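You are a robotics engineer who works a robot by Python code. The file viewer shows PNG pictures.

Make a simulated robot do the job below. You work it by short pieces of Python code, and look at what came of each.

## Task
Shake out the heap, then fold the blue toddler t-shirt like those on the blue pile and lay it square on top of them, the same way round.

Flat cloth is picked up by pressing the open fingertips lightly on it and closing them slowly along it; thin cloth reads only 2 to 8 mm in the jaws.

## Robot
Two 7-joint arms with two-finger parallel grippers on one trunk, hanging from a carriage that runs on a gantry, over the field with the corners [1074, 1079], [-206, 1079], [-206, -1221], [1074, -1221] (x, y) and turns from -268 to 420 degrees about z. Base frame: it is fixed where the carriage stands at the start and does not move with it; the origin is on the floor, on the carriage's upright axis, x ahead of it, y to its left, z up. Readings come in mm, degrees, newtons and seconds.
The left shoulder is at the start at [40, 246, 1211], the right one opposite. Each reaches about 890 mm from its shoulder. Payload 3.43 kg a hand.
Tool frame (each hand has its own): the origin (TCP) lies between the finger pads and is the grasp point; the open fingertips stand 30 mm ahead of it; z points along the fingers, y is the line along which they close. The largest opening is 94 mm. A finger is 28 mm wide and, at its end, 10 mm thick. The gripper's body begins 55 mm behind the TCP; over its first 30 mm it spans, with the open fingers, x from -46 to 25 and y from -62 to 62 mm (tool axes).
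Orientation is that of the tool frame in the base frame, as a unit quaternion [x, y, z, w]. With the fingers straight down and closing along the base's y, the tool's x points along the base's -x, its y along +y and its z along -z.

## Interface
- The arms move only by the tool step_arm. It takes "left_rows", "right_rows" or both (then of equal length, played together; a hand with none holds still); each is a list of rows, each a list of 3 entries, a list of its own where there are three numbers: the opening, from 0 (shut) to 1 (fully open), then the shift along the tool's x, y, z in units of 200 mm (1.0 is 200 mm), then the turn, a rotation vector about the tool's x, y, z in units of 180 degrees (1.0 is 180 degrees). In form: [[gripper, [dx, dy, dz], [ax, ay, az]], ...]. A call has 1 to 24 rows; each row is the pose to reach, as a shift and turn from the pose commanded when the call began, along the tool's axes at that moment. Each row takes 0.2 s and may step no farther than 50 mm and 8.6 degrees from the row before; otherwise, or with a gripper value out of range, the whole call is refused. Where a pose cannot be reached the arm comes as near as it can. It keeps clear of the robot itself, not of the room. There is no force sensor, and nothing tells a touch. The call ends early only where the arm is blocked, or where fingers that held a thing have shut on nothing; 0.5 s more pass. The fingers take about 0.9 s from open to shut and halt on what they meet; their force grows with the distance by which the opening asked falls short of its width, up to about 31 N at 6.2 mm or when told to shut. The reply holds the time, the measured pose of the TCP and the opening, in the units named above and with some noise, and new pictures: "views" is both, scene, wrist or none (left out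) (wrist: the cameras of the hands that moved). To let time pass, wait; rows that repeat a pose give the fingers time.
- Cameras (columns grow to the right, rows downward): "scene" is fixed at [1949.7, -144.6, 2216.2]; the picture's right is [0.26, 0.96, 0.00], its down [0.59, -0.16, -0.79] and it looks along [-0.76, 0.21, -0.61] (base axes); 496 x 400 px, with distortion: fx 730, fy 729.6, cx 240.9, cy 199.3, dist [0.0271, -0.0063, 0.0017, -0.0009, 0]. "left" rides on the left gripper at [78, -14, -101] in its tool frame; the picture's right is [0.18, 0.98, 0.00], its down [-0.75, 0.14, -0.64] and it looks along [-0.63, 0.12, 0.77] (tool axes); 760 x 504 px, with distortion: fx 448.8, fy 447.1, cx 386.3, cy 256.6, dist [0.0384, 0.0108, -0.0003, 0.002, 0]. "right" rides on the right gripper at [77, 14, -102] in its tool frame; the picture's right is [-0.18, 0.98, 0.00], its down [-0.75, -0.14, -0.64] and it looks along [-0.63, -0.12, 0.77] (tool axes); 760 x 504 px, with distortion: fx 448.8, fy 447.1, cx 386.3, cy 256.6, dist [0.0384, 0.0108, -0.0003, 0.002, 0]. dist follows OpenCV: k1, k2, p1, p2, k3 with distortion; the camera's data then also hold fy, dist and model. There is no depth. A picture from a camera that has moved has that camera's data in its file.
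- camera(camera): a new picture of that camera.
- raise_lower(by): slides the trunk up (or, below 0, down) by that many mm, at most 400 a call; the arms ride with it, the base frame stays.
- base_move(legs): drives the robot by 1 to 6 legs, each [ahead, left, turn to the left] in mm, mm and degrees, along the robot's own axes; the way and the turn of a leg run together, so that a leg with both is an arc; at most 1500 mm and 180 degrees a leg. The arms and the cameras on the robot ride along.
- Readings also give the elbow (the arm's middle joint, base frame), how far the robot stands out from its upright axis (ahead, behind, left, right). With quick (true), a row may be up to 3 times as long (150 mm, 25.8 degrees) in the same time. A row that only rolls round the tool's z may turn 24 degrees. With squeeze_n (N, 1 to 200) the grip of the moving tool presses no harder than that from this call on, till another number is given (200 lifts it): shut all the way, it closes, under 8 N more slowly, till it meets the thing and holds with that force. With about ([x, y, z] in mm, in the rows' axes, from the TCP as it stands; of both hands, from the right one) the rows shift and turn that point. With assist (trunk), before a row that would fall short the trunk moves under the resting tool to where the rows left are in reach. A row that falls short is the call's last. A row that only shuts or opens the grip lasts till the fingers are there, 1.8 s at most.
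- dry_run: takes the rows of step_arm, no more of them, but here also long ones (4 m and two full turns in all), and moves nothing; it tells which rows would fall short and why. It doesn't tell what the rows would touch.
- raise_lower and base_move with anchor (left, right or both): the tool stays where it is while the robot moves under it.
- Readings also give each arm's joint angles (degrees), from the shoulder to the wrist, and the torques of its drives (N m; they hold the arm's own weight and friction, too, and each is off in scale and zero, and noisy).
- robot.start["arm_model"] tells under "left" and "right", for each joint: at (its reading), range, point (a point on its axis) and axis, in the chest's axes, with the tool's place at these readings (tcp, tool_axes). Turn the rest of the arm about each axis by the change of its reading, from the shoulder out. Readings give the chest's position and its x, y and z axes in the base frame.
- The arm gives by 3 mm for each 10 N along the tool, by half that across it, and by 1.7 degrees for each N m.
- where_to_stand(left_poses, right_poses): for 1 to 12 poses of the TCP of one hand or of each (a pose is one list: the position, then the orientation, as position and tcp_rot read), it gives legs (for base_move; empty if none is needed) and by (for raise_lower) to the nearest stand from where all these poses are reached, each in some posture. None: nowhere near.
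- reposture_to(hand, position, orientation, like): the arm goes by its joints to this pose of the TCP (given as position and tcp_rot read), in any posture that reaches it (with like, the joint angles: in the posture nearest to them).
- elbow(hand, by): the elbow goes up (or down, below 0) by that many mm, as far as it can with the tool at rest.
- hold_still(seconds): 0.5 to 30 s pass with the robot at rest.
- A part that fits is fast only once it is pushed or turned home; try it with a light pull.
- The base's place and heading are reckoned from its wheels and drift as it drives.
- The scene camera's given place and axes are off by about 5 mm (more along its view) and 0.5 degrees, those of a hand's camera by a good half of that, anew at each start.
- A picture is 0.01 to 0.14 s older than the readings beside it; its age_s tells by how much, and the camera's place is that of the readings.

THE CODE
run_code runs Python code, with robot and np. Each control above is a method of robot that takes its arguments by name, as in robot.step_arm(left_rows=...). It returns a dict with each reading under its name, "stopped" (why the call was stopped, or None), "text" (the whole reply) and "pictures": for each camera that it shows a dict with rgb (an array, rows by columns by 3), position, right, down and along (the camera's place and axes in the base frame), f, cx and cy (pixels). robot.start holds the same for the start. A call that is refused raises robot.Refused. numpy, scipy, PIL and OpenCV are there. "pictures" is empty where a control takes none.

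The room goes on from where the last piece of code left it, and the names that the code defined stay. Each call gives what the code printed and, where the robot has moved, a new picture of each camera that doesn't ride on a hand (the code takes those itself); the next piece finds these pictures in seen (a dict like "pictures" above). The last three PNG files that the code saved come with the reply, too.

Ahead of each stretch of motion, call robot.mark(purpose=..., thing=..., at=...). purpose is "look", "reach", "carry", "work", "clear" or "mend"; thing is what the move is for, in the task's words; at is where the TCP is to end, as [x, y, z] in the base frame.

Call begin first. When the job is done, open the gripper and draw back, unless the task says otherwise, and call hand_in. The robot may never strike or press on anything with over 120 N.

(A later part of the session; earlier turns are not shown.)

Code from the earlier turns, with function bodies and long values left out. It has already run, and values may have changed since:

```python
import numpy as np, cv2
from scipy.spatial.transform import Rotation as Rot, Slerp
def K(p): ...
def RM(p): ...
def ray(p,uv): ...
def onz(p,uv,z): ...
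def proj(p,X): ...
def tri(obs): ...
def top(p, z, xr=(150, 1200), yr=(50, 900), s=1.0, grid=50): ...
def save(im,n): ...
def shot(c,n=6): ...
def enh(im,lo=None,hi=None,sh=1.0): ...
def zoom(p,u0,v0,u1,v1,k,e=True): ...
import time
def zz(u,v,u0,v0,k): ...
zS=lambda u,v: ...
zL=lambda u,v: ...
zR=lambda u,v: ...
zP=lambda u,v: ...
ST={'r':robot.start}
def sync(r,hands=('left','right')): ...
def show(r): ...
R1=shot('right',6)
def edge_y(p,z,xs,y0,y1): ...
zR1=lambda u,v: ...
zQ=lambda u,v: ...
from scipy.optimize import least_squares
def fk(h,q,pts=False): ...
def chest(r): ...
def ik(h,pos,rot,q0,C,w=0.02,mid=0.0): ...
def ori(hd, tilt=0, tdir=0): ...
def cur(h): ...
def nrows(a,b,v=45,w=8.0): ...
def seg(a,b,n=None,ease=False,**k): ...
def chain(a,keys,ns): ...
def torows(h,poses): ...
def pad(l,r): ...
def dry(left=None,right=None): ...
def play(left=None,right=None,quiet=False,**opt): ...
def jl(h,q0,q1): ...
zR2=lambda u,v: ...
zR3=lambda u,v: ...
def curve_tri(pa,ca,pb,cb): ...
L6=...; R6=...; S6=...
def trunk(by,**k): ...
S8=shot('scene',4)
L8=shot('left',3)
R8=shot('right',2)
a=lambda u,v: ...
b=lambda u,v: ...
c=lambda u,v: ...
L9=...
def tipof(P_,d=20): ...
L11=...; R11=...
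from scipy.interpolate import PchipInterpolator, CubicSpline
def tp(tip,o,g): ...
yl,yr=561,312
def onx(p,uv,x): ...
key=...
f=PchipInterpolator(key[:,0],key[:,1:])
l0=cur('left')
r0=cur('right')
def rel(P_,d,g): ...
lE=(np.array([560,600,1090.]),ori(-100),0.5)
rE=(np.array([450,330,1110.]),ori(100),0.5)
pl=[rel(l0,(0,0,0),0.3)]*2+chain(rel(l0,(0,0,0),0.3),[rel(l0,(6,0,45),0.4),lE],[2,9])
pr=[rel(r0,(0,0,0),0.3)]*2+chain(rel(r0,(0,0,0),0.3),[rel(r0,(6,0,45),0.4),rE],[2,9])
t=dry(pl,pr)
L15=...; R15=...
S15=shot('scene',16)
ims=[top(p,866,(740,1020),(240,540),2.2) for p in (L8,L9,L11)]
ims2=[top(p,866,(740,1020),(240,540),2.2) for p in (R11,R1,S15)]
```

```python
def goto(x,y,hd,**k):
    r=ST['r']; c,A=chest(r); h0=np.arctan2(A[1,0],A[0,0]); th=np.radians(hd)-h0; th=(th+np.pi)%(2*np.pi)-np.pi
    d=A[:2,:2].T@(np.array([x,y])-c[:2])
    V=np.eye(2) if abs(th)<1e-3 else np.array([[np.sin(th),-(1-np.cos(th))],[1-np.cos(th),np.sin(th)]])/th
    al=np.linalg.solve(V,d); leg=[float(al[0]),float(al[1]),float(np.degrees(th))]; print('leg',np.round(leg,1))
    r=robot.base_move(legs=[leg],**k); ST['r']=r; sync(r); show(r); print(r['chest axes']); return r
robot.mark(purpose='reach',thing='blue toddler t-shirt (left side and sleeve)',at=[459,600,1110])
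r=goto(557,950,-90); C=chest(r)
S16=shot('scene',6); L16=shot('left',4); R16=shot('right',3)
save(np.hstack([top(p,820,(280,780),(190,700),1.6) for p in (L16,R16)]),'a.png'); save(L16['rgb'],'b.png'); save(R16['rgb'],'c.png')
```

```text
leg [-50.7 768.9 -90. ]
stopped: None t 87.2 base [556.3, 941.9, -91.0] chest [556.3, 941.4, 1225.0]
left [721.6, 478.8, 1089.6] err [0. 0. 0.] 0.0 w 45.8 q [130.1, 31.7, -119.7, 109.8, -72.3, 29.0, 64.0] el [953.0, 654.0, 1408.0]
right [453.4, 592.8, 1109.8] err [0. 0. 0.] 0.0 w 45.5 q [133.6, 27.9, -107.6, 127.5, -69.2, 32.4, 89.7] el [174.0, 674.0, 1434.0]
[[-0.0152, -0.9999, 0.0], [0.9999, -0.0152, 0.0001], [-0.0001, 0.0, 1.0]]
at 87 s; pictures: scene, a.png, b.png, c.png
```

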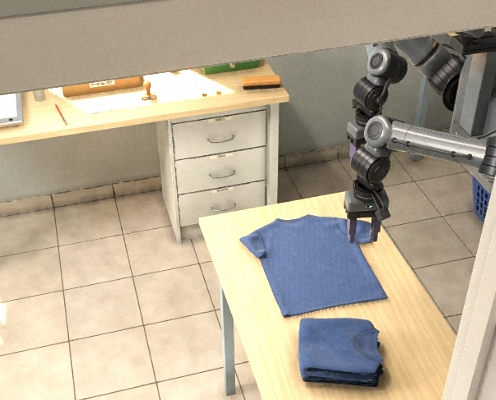

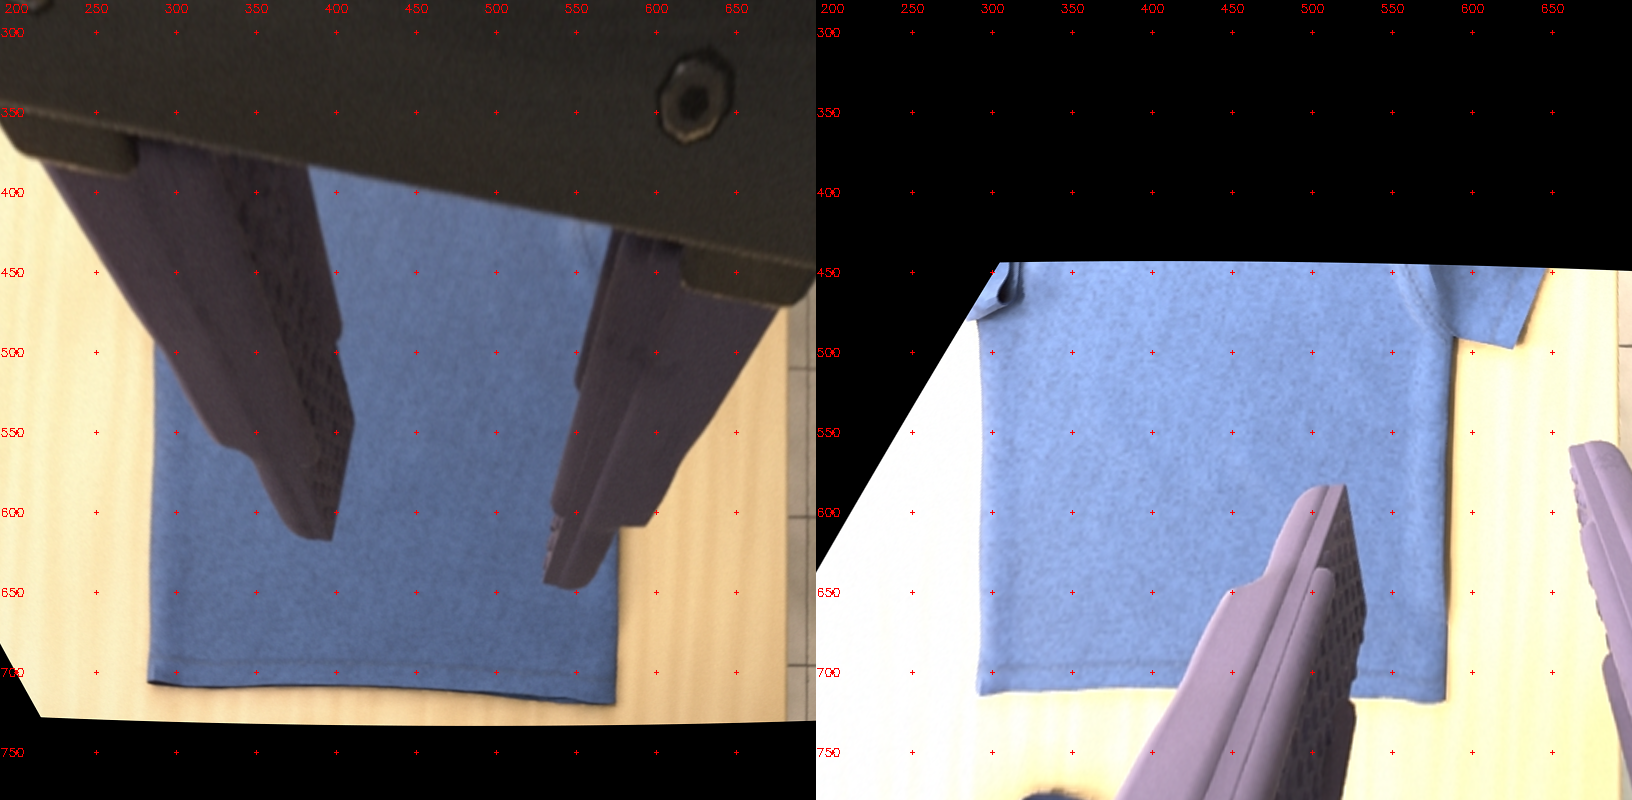

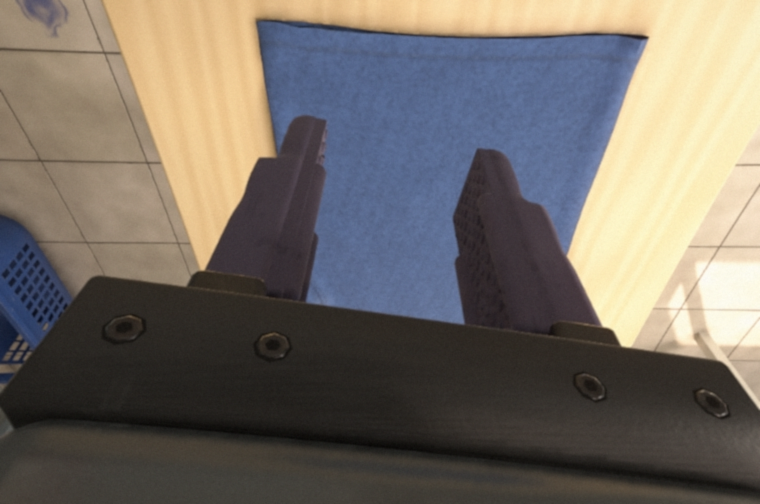

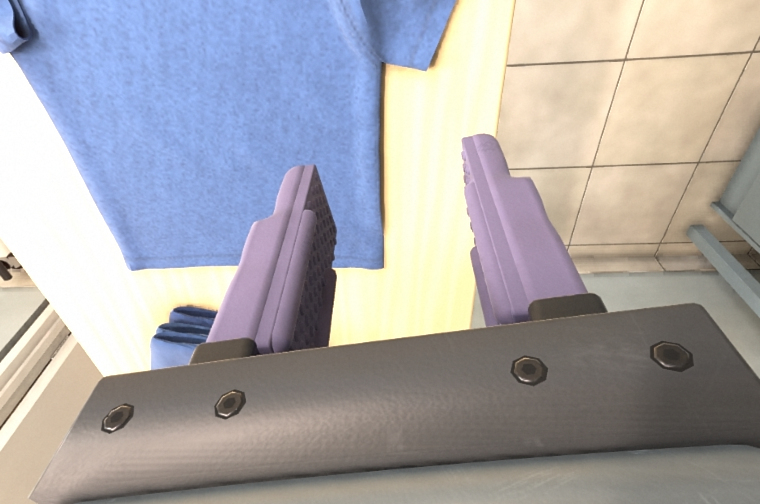

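```python
r=ST['r']
def toolproj(p,h,X): return proj(p,np.array(r[h+'_position'])+Rot.from_quat(r[h+'_tcp_rot']).apply(X))
ims=[]
for h,p,w in (('left',L16,45.8),('right',R16,45.5)):
    X=np.array([[sx*14,sy*w/2,zz_] for sx in (1,-1) for sy in (1,-1) for zz_ in (30,)],float)
    uv=toolproj(p,h,X); print(h,uv.tolist())
    im=zoom(p,260,100,540,240,6,False)
    for u,v in uv: cv2.drawMarker(im,(int((u-260+.5)*6),int((v-100+.5)*6)),(255,0,0),cv2.MARKER_CROSS,14,1)
    ims.append(im)
save(np.vstack(ims),'a.png')
```

```text
left [[461.66748019225446, 161.42243983008512], [319.35623684706945, 136.95114957103135], [439.05108779782984, 230.06801111396635], [312.2704843991705, 210.70468130308012]]
right [[448.2715797944887, 136.64517986506758], [307.50721001669547, 160.78072468702806], [455.6765860100604, 210.2297157666718], [330.17365799927995, 229.19906592811014]]
at 87 s; pictures: a.png
```

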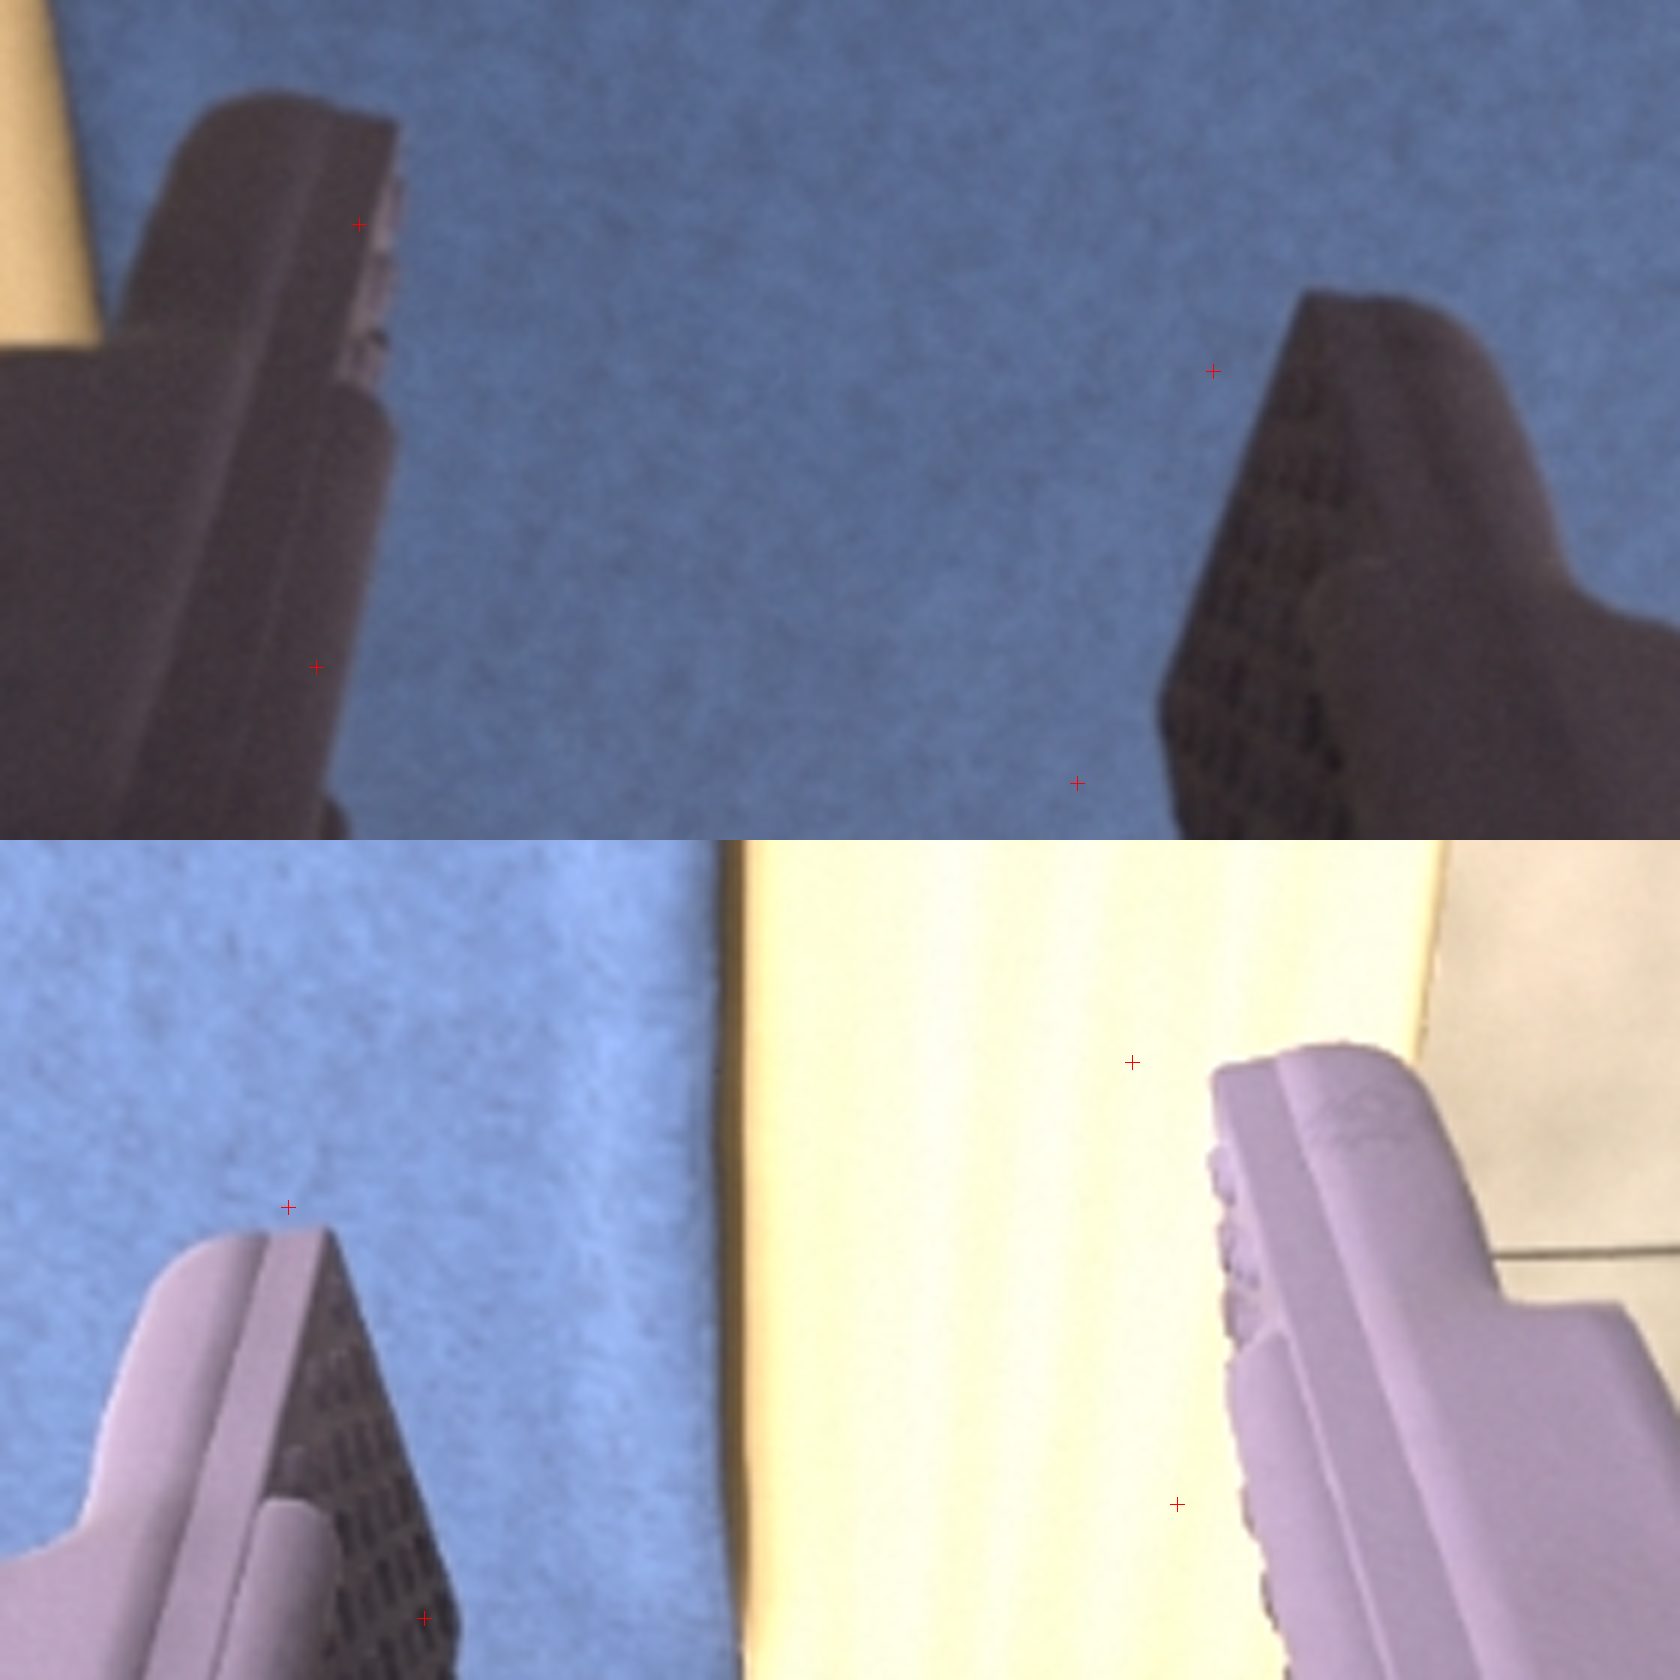

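```python
def corr(p,v,base=None):
    q=dict(p); M=RM(p); M2=Rot.from_rotvec(np.radians(v[:3])).as_matrix()@M
    pos=p['position']+v[3:6]@M
    if base is not None:
        Rz=Rot.from_euler('z',base[2],degrees=True).as_matrix(); c0=np.array([550,450,0.])
        pos=Rz@(pos-c0)+c0+np.array([base[0],base[1],0]); M2=M2@Rz.T
    q['right'],q['down'],q['along']=M2; q['position']=pos; return q
def px(p,x,y,z): return proj(p,[[x,y,z]])[0]
OBS=[]
def add(cam,p,stand,z,**pts):
    for k,(x,y) in pts.items(): OBS.append((cam,p,stand,k,px(p,x,y,z)))
add('left',L15,0,820,N1=(313,400.5),N2=(319.5,499.5),HL=(719,584))
add('right',R15,0,820,N1=(306.5,398),HL=(713,585.5),CB=(491,635))
add('left',L16,1,820,HL=(719.5,574.5),HR=(707,283))
add('right',R16,1,820,HL=(718,583),HR=(714,290.5),CB=(497.5,626))
add('scene',S15,0,820,N1=(331.5,410),N2=(337.5,505),HL=(727,592),HR=(721,305),CB=(508,636))
add('left',L8,0,866,C1=(860,490.5),C2=(952,462)); add('left',L9,0,866,C2=(938,459)); add('left',L11,0,866,C1=(860,490),C2=(953,460))
add('right',R11,0,866,C1=(855,492.5),C2=(945,466.5)); add('right',R1,0,866,C1=(859,490)); add('scene',S15,0,866,C1=(865,500),C2=(953,473))
OBS+= [('scene',S6,0,'B',np.array(zz(545,618,250,60,6))),('left',L6,0,'B',np.array(zz(665,420,240,0,4))),('right',R6,0,'B',np.array((611,21.)))]
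OBS+= [('scene',S8,0,'A',np.array(zz(175,642,305,80,8))),('left',L8,0,'A',np.array(zz(170,495,290,0,6))),('right',R8,0,'A',np.array(zz(668,368,320,0,4)))][:0]
FT=[('left',L16,45.8,(1,-1),(325.9,119.6)),('left',L16,45.8,(1,1),(477.1,148.3)),('left',L16,45.8,(-1,1),(452.6,216.3)),
    ('left',L16,94.1,(1,-1),(244,104)),('left',L16,94.1,(1,1),(551,162)),('left',L16,94.1,(-1,1),(519,228)),
    ('right',R16,45.5,(1,-1),(313.9,164.3)),('right',R16,45.5,(1,1),(461.6,138.3)),('right',R16,45.5,(-1,-1),(336.4,229.9)),
    ('right',R16,94.1,(1,-1),(244,178)),('right',R16,94.1,(1,1),(542,124)),('right',R16,94.1,(-1,-1),(272,241))]
names=sorted({o[3] for o in OBS}); X0=np.array([tri([(o[1],o[4]) for o in OBS if o[3]==n])[0] for n in names])
ci={'left':0,'right':6,'scene':12}; r16=ST['r']
def res(v):
    out=[]; X=v[24:].reshape(-1,3)
    for cam,p,st,k,uv in OBS:
        q=corr(p,v[ci[cam]:ci[cam]+6],v[18:21] if st else None)
        out+=list((proj(q,X[names.index(k)])[0]-uv)/(0.6 if cam=='scene' else 1.2))
    for cam,p,w,(sx,sy),uv in FT:
        q=corr(p,v[ci[cam]:ci[cam]+6]); Xt=np.array(r16[cam+'_position'])+Rot.from_quat(r16[cam+'_tcp_rot']).apply([sx*(14+v[22]),sy*(w/2+v[21]),30+v[23]])
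        out+=list((proj(q,Xt)[0]-uv)/1.5)
    out+=list(v[:12]/np.array([.3,.3,.3,3,3,3]*2))+list(v[12:18]/np.array([.5,.5,.5,5,5,10]))+list(v[18:21]/np.array([5,5,.5]))+list(v[21:24]/np.array([2,1,.5]))
    return np.array(out)
s=least_squares(res,np.r_[np.zeros(24),X0.ravel()]); v=s.x
np.set_printoptions(precision=2)
print(v[:18].reshape(3,6),v[18:24],'rms',np.sqrt((s.fun**2).mean()),np.abs(s.fun).max())
for n,x in zip(names,v[24:].reshape(-1,3)): print(n,x)
np.set_printoptions(precision=1)
CAL={k:v[i:i+6].copy() for k,i in ci.items()}; B2=v[18:21].copy()
```

```text
[[ 0.1   0.02  0.42 -3.34  4.12  3.17]
 [ 0.01  0.17 -0.52 -2.83 -0.43  0.08]
 [-0.4   0.41 -0.68 -0.2  -1.98 -4.41]] [-0.26  0.91  0.03  1.04 -0.53 -0.13] rms 0.546427927172863 1.7277660869761773
B [ 581.85  471.54 1195.89]
C1 [852.48 486.02 871.86]
C2 [941.71 458.42 873.25]
CB [494.5  623.72 829.1 ]
HL [713.28 579.52 823.8 ]
HR [704.03 292.52 826.34]
N1 [312.09 396.91 826.94]
N2 [318.31 494.43 826.29]
at 87 s; pictures: none, as the robot has not moved
```

```python
_shot=shot
def shot(c,n=4): return corr(_shot(c,n),CAL[c])
cR15=corr(R15,CAL['right']); cS15=corr(S15,CAL['scene'])
print('cuff top',tri([(cR15,px(R15,411,666,820)),(cS15,px(S15,426,671,820))]))
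print('right cuff',[onz(cS15,[px(S15,x,y,820)],z)[0] for x,y in ((393,274),(485,303)) for z in (825,850)])
oL=ori(180); oR=ori(-20)
lP=tp((692,574,900),oL,40/94); rP=tp((432,644,915),oR,48/94)
pl=seg(cur('left'),lP,8,ease=True); pr=seg(cur('right'),rP,8,ease=True)
t=dry(pl,pr)
if 'every row' in t:
    robot.mark(purpose='reach',thing='blue toddler t-shirt (left side and sleeve)',at=rP[0].tolist())
    play(pl,pr)
    L17=shot('left',4); R17=shot('right',3)
    save(np.hstack([top(p,824,(340,760),(480,720),2.5) for p in (L17,R17)]),'a.png'); save(L17['rgb'],'b.png'); save(R17['rgb'],'c.png')
```

```text
cuff top (array([416.8, 655.7, 831.1]), [np.float64(0.9520978449567967), np.float64(0.952097844956698)])
right cuff [array([369.6, 263.1, 825. ]), array([398. , 255.8, 850. ]), array([463.7, 291.8, 825. ]), array([490.4, 284. , 850. ])]
every row is in reach
stopped: None t 89.2 base [556.6, 942.0, -91.0] chest [556.4, 941.3, 1225.2]
left [692.2, 573.9, 929.9] err [ 0.2 -0.1 -0.1] 0.2 w 41.6 q [112.2, 30.3, -121.9, 126.9, -62.8, 3.6, 92.9] el [945.0, 606.0, 1325.0]
right [431.5, 643.6, 945.0] err [-0.5 -0.4  0. ] 0.3 w 48.6 q [113.6, 26.8, -117.9, 137.9, -63.6, 2.5, 125.4] el [177.0, 613.0, 1338.0]
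at 89 s; pictures: scene, a.png, b.png, c.png
```

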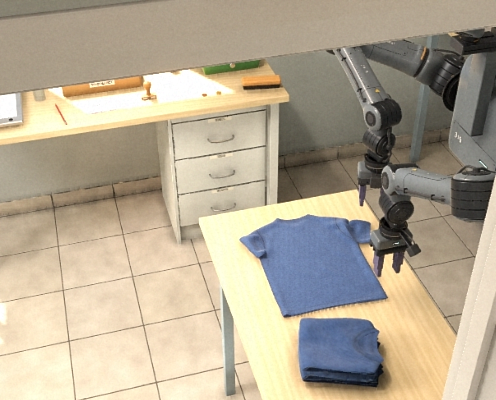

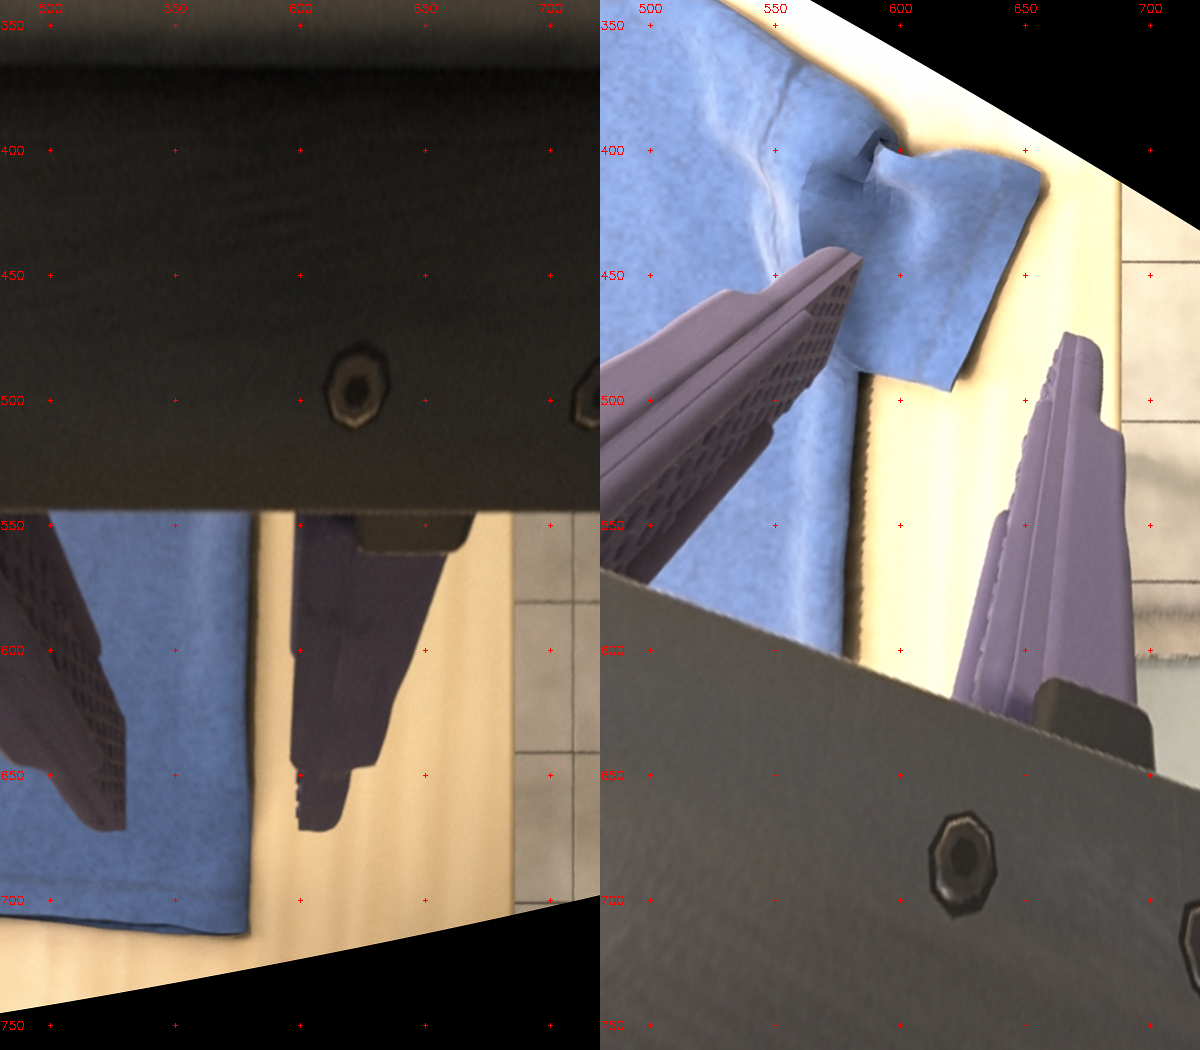

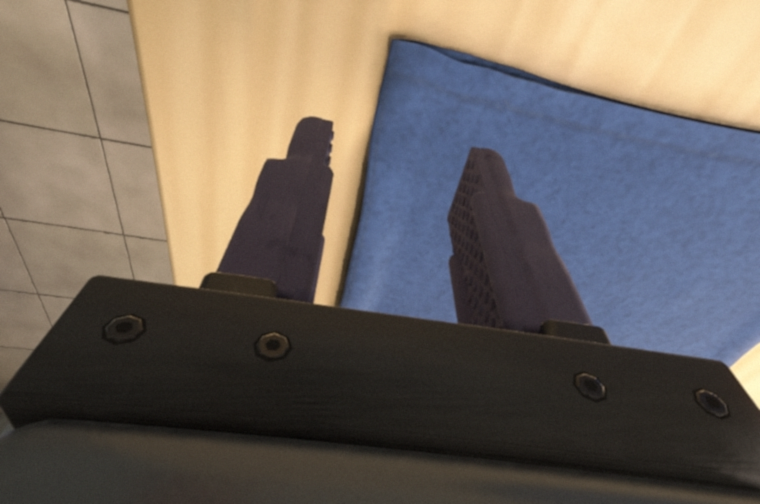

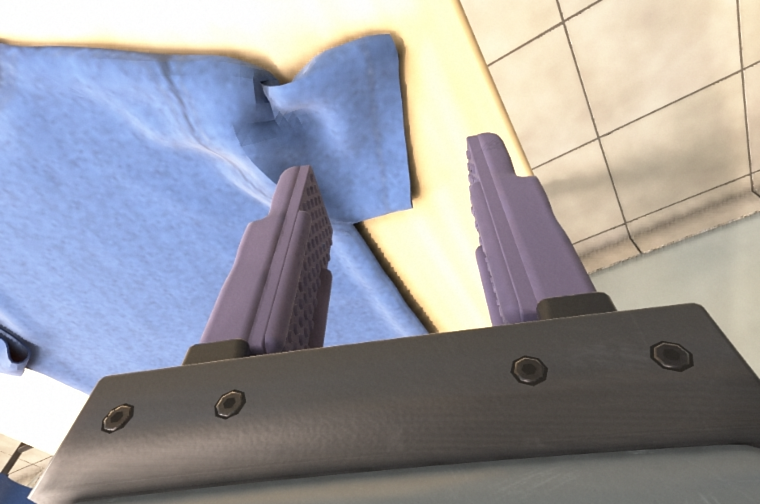

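```python
tq0=[np.array(ST['r'][h+'_joint torques']) for h in ('left','right')]
oR=ori(-22)
pl=chain(cur('left'),[tp((693,574.5,830),oL,40/94),tp((693,574.5,817),oL,40/94)],[3,2])
pr=chain(cur('right'),[tp((430,643.5,832),oR,40/94),tp((430,643.5,817),oR,40/94)],[3,2])
robot.mark(purpose='reach',thing='blue toddler t-shirt (left side and sleeve)',at=pr[-1][0].tolist())
r=play(pl,pr)
for i,h in enumerate(('left','right')): print(tq0[i],r[h+'_joint torques'])
L18=shot('left',3); R18=shot('right',2); save(np.vstack([L18['rgb'][:340],R18['rgb'][:340]]),'b.png')
```

```text
stopped: None t 90.4 base [556.6, 942.1, -91.0] chest [556.5, 941.2, 1225.7]
left [692.7, 573.6, 852.1] err [-0.3 -0.9  5.1] 0.5 w 41.3 q [100.4, 28.7, -124.5, 120.9, -60.0, -7.0, 88.6] el [937.0, 588.0, 1264.0]
right [430.4, 643.0, 851.9] err [ 0.4 -0.5  4.9] 0.7 w 39.2 q [101.4, 22.4, -126.6, 130.5, -58.7, -12.0, 122.3] el [199.0, 587.0, 1271.0]
[18.4  0.7  7.7 -1.4 -0.1  0.2  0.1] [13.99, -0.23, 4.76, -0.69, 0.24, -0.06, 0.14]
[14.8 -0.1  7.3 -1.6  0.5  0.  -0.2] [13.3, -0.91, 5.5, -1.01, 0.79, -0.37, -0.21]
at 90 s; pictures: scene, b.png
```

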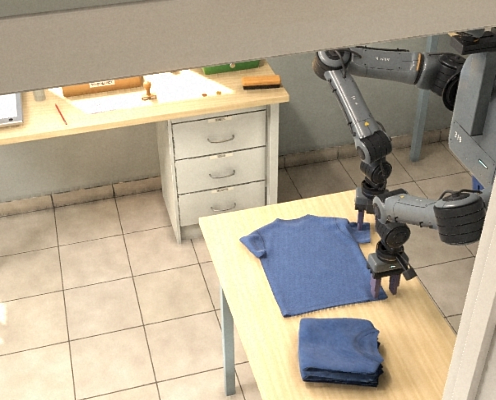

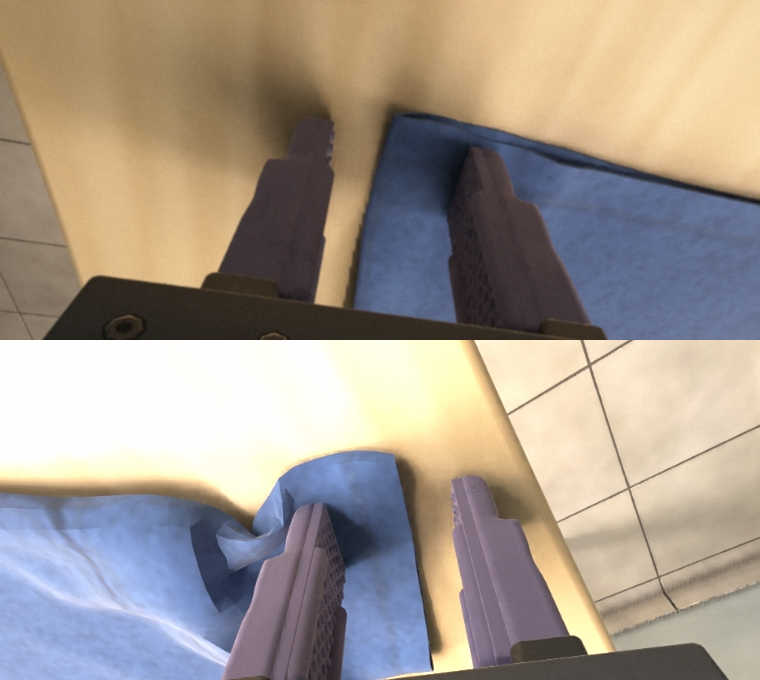

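```python
ZT=822
def pinch(tip0,o,w0,shift,z=821.0):
    ws=[w0,w0*0.82,w0*0.64,w0*0.46,w0*0.3,0,0,0]; fr=[0,0.18,0.38,0.58,0.78,1,1,1]
    return [tp((tip0[0]+shift[0]*f,tip0[1]+shift[1]*f,z),o,w/94) for w,f in zip(ws,fr)]
pl=pinch((693,574.5),oL,40,(0,-14)); pr=pinch((430,643.5),oR,40,(0,0))
r=play(pl,pr)
L18=shot('left',3); R18=shot('right',2); save(np.vstack([L18['rgb'][:340],R18['rgb'][:340]]),'b.png')
```

```text
stopped: None t 92.1 base [556.6, 942.0, -91.0] chest [556.5, 941.1, 1224.9]
left [692.7, 560.8, 852.7] err [-0.3  0.3  1.7] 0.3 w 2.8 q [100.4, 28.8, -124.1, 118.6, -60.0, -5.4, 86.7] el [938.0, 588.0, 1264.0]
right [430.3, 642.4, 852.4] err [ 0.3 -1.1  1.4] 0.5 w 2.8 q [101.5, 23.0, -126.5, 130.6, -58.4, -11.9, 121.8] el [195.0, 588.0, 1271.0]
at 92 s; pictures: scene, b.png
```

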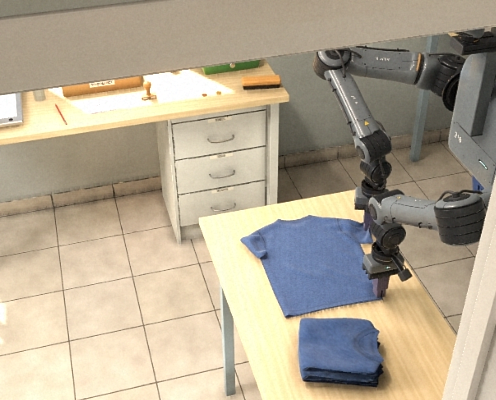

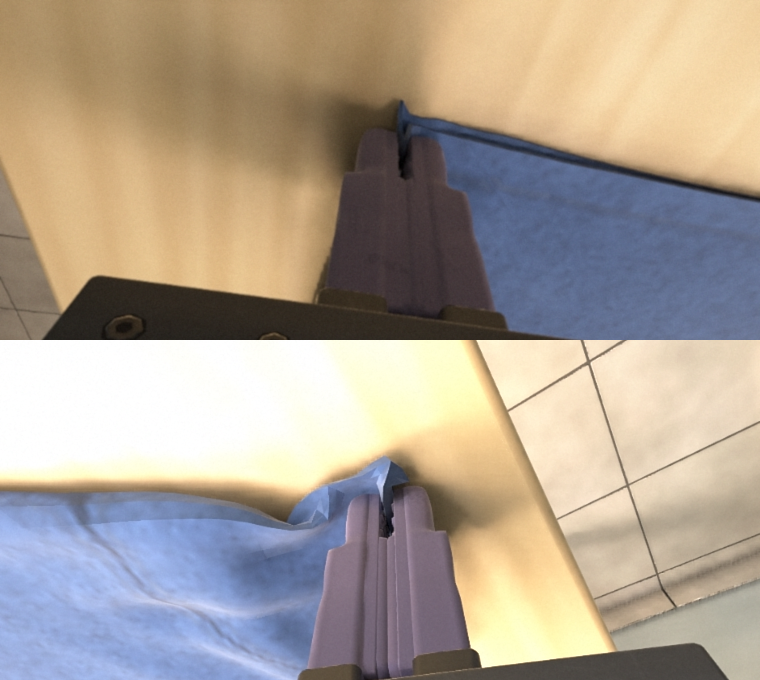

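```python
def arc(t0,t1,H,h0,h1,tilt1,tdir,n,tilt0=0):
    out=[]; t0=np.array(t0,float); t1=np.array(t1,float)
    for i in range(1,n+1):
        u=i/n; th=np.pi*(0.6*u+0.4*(1-np.cos(np.pi*u))/2); s_=(1-np.cos(th))/2; s_=0.75*s_+0.25*th/np.pi
        p=t0*(1-s_)+t1*s_+np.array([0,0,H*np.sin(th)])
        out.append(tp(p,ori(h0+(h1-h0)*s_,tilt0+(tilt1-tilt0)*th/np.pi,tdir),0.0))
    return out
pl=arc((693,560.5,823),(690,477,838),33,180,180,30,90,14)
pr=arc((430,642.5,823),(423,411,838),88,-22,18,20,90,14)
t=dry(pl,pr)
if 'every row' in t:
    robot.mark(purpose='work',thing='blue toddler t-shirt (fold left side)',at=pr[-1][0].round().tolist())
    play(pl,pr)
    S19=shot('scene',6); L19=shot('left',3); R19=shot('right',2); save(np.vstack([L19['rgb'][:340],R19['rgb'][:340]]),'b.png')
    save(zoom(S19,225,190,415,330,6),'a.png')
```

```text
every row is in reach
stopped: None t 95.4 base [556.6, 942.0, -91.0] chest [556.4, 941.4, 1225.4]
left [689.7, 461.8, 864.6] err [-0.3 -0.2  0.6] 0.2 w 2.4 q [96.4, 8.7, -130.9, 67.4, -72.7, 46.2, 53.3] el [825.0, 559.0, 1243.0]
right [422.8, 400.2, 866.8] err [-0.2 -0.5  0.6] 0.2 w 2.8 q [97.4, 2.1, -136.2, 57.5, -65.9, 46.1, 35.0] el [313.0, 566.0, 1247.0]
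at 96 s; pictures: scene, b.png, a.png
```

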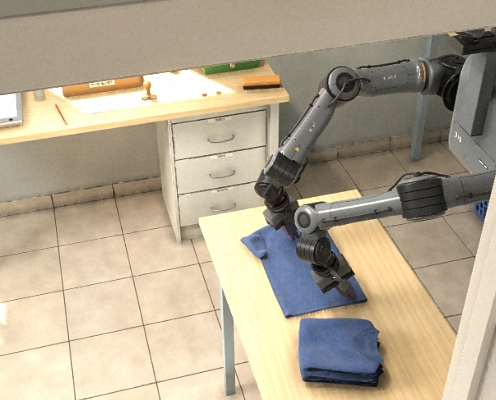

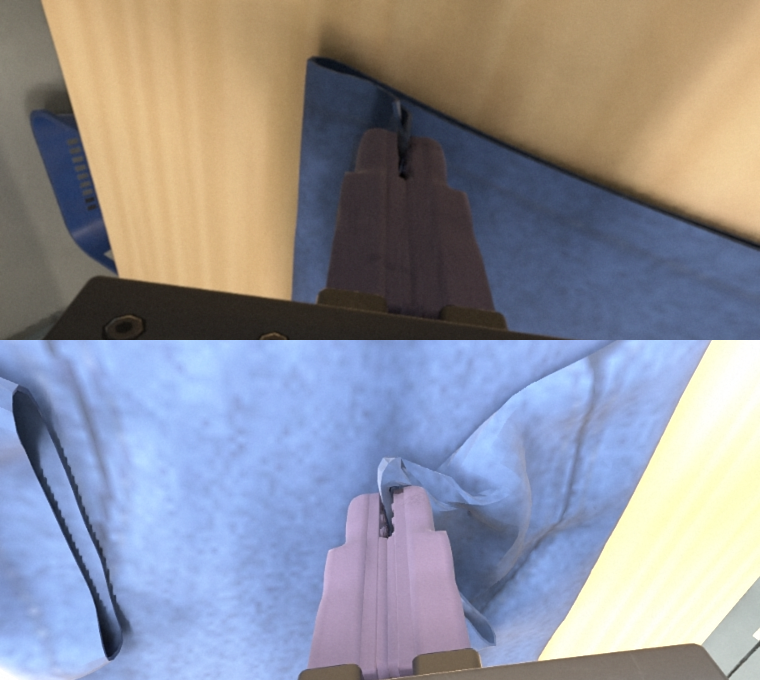

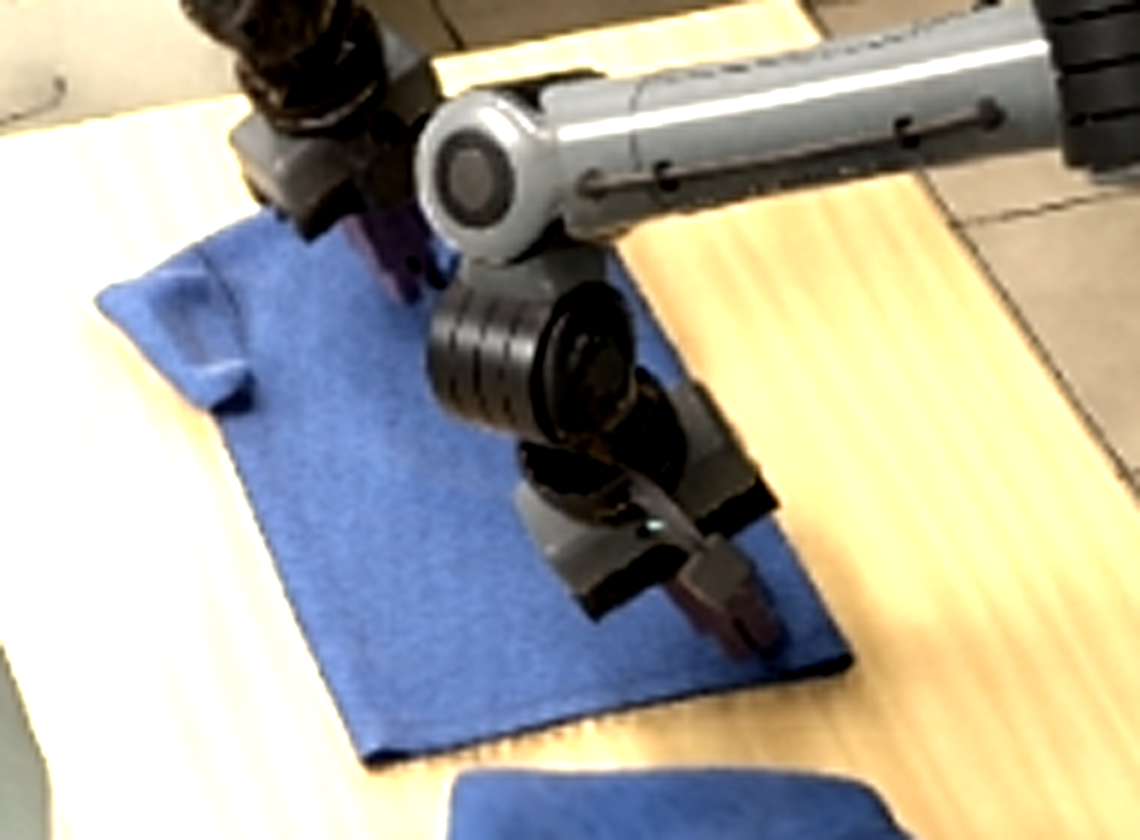

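```python
save(np.hstack([top(p,828,(300,760),(250,620),1.8) for p in (L19,R19,S19)]),'a.png')
save(np.hstack([zoom(L19,290,40,480,200,5),zoom(R19,350,50,540,210,5)]),'b.png')
```

```text
at 96 s; pictures: a.png, b.png
```

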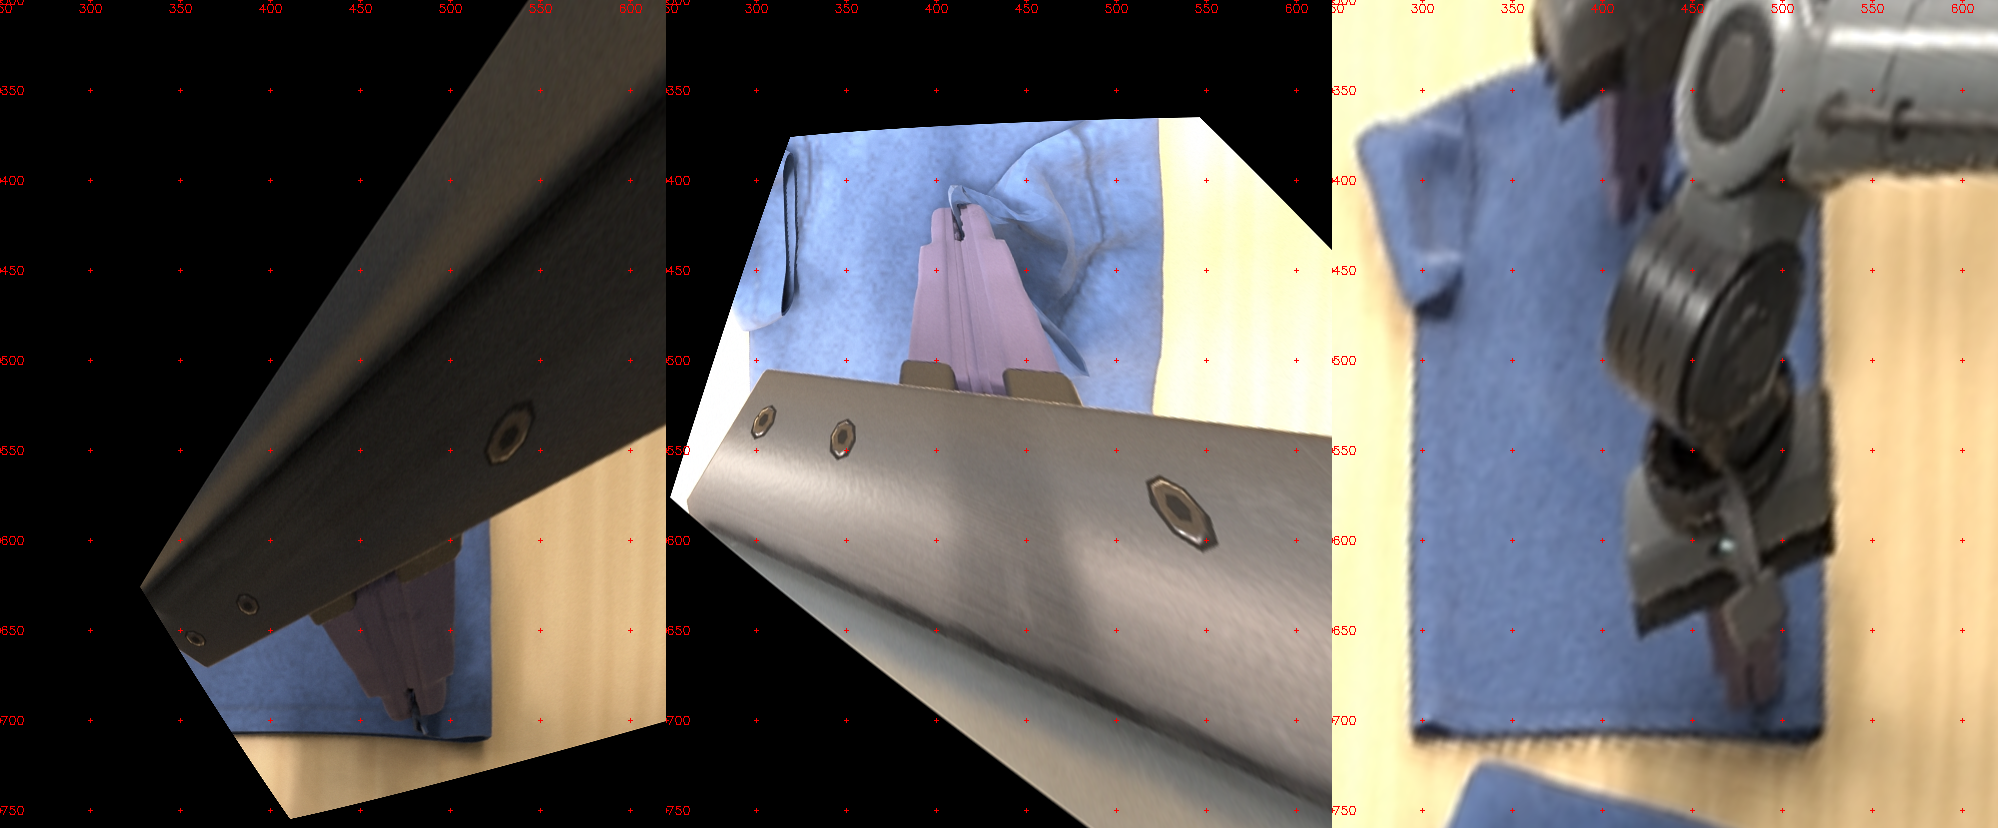

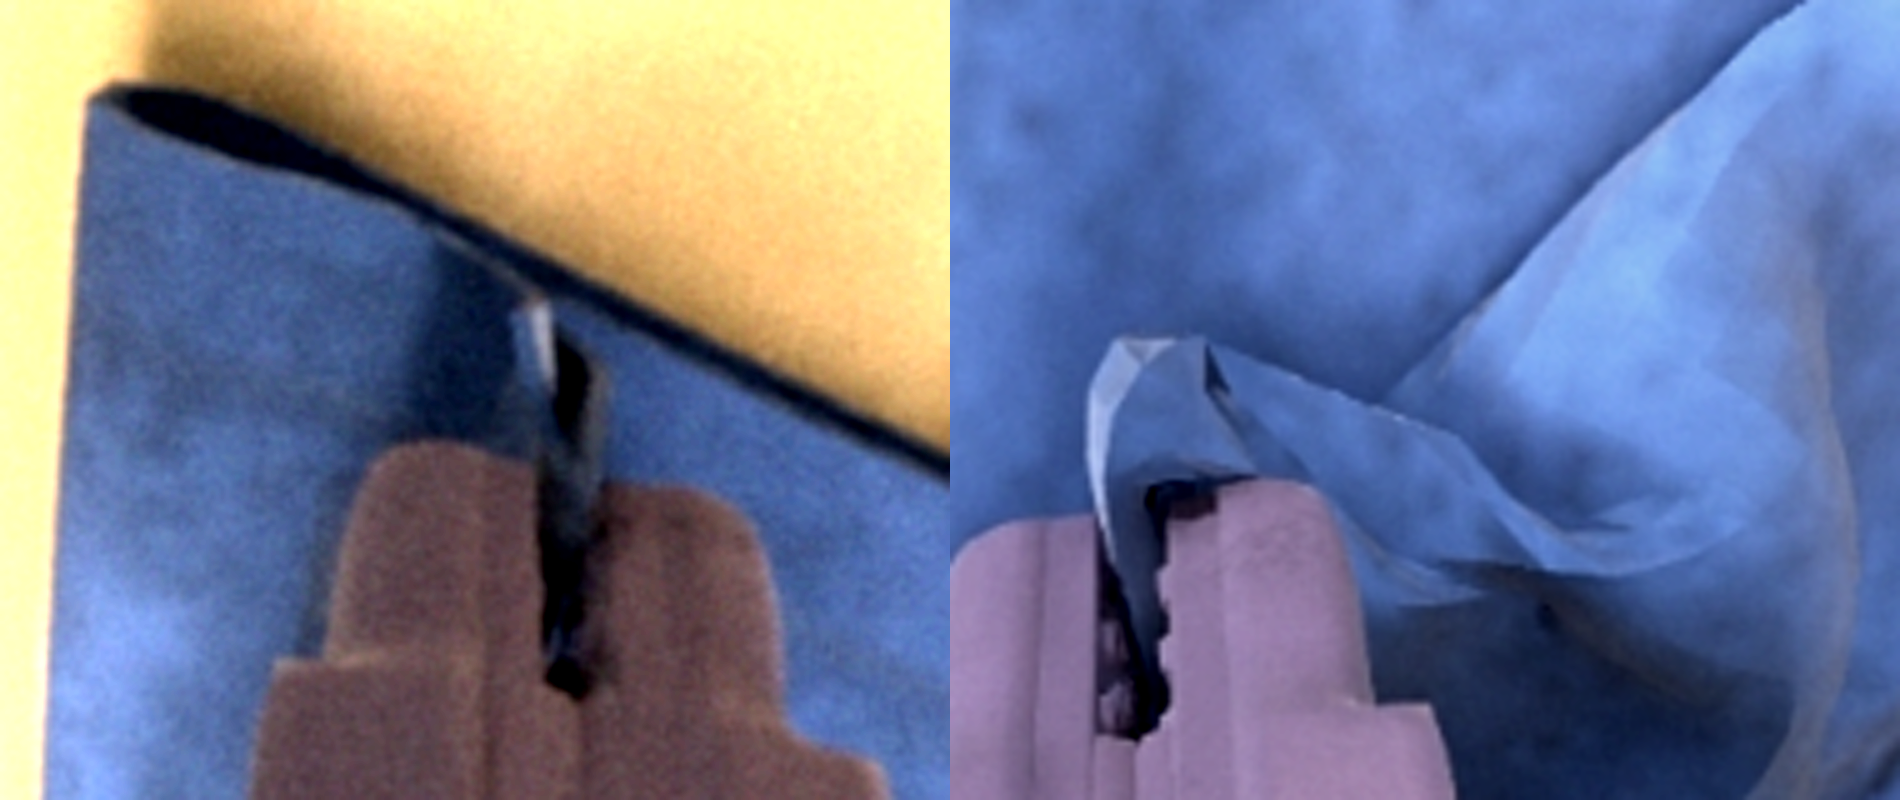

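```python
oL2=ori(180,30,90); oR2=ori(18,20,90)
a=tp((690,468,836),oL2,0.0); b=tp((423,411,836),oR2,0.0)
robot.mark(purpose='work',thing='blue toddler t-shirt (fold left side)',at=a[0].round().tolist())
play(seg(cur('left'),a,2),seg(cur('right'),b,2),quiet=True)
g=24/94
lE=tp((700,480,990),ori(180),40/94); rE=tp((380,480,1000),ori(-15),40/94)
pl=[rel(a,(0,0,2),g)]*3+chain(rel(a,(0,0,2),g),[rel(a,(0,-22,40),g),lE],[3,6])
pr=[rel(b,(0,0,2),g)]*3+chain(rel(b,(0,0,2),g),[rel(b,(0,-22,40),g),rE],[3,6])
t=dry(pl,pr)
if 'every row' in t:
    robot.mark(purpose='clear',thing='blue toddler t-shirt',at=rE[0].round().tolist())
    play(pl,pr)
    S20=shot('scene',6); L20=shot('left',3); R20=shot('right',2); save(np.vstack([L20['rgb'][:340],R20['rgb'][:340]]),'b.png')
    save(np.hstack([top(p,828,(300,760),(250,620),1.8) for p in (L20,R20,S20)]),'a.png')
```

```text
every row is in reach
stopped: None t 99.6 base [556.6, 942.0, -91.0] chest [556.5, 941.4, 1225.1]
left [699.9, 480.5, 1019.9] err [-0.1  0.5 -0.1] 0.4 w 40.6 q [118.2, 30.5, -115.8, 110.1, -71.6, 18.7, 78.1] el [945.0, 619.0, 1358.0]
right [379.6, 480.0, 1030.1] err [-0.4  0.   0.1] 0.3 w 39.9 q [120.9, 32.5, -118.1, 109.9, -71.1, 20.5, 88.6] el [147.0, 642.0, 1367.0]
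at 100 s; pictures: scene, b.png, a.png
```

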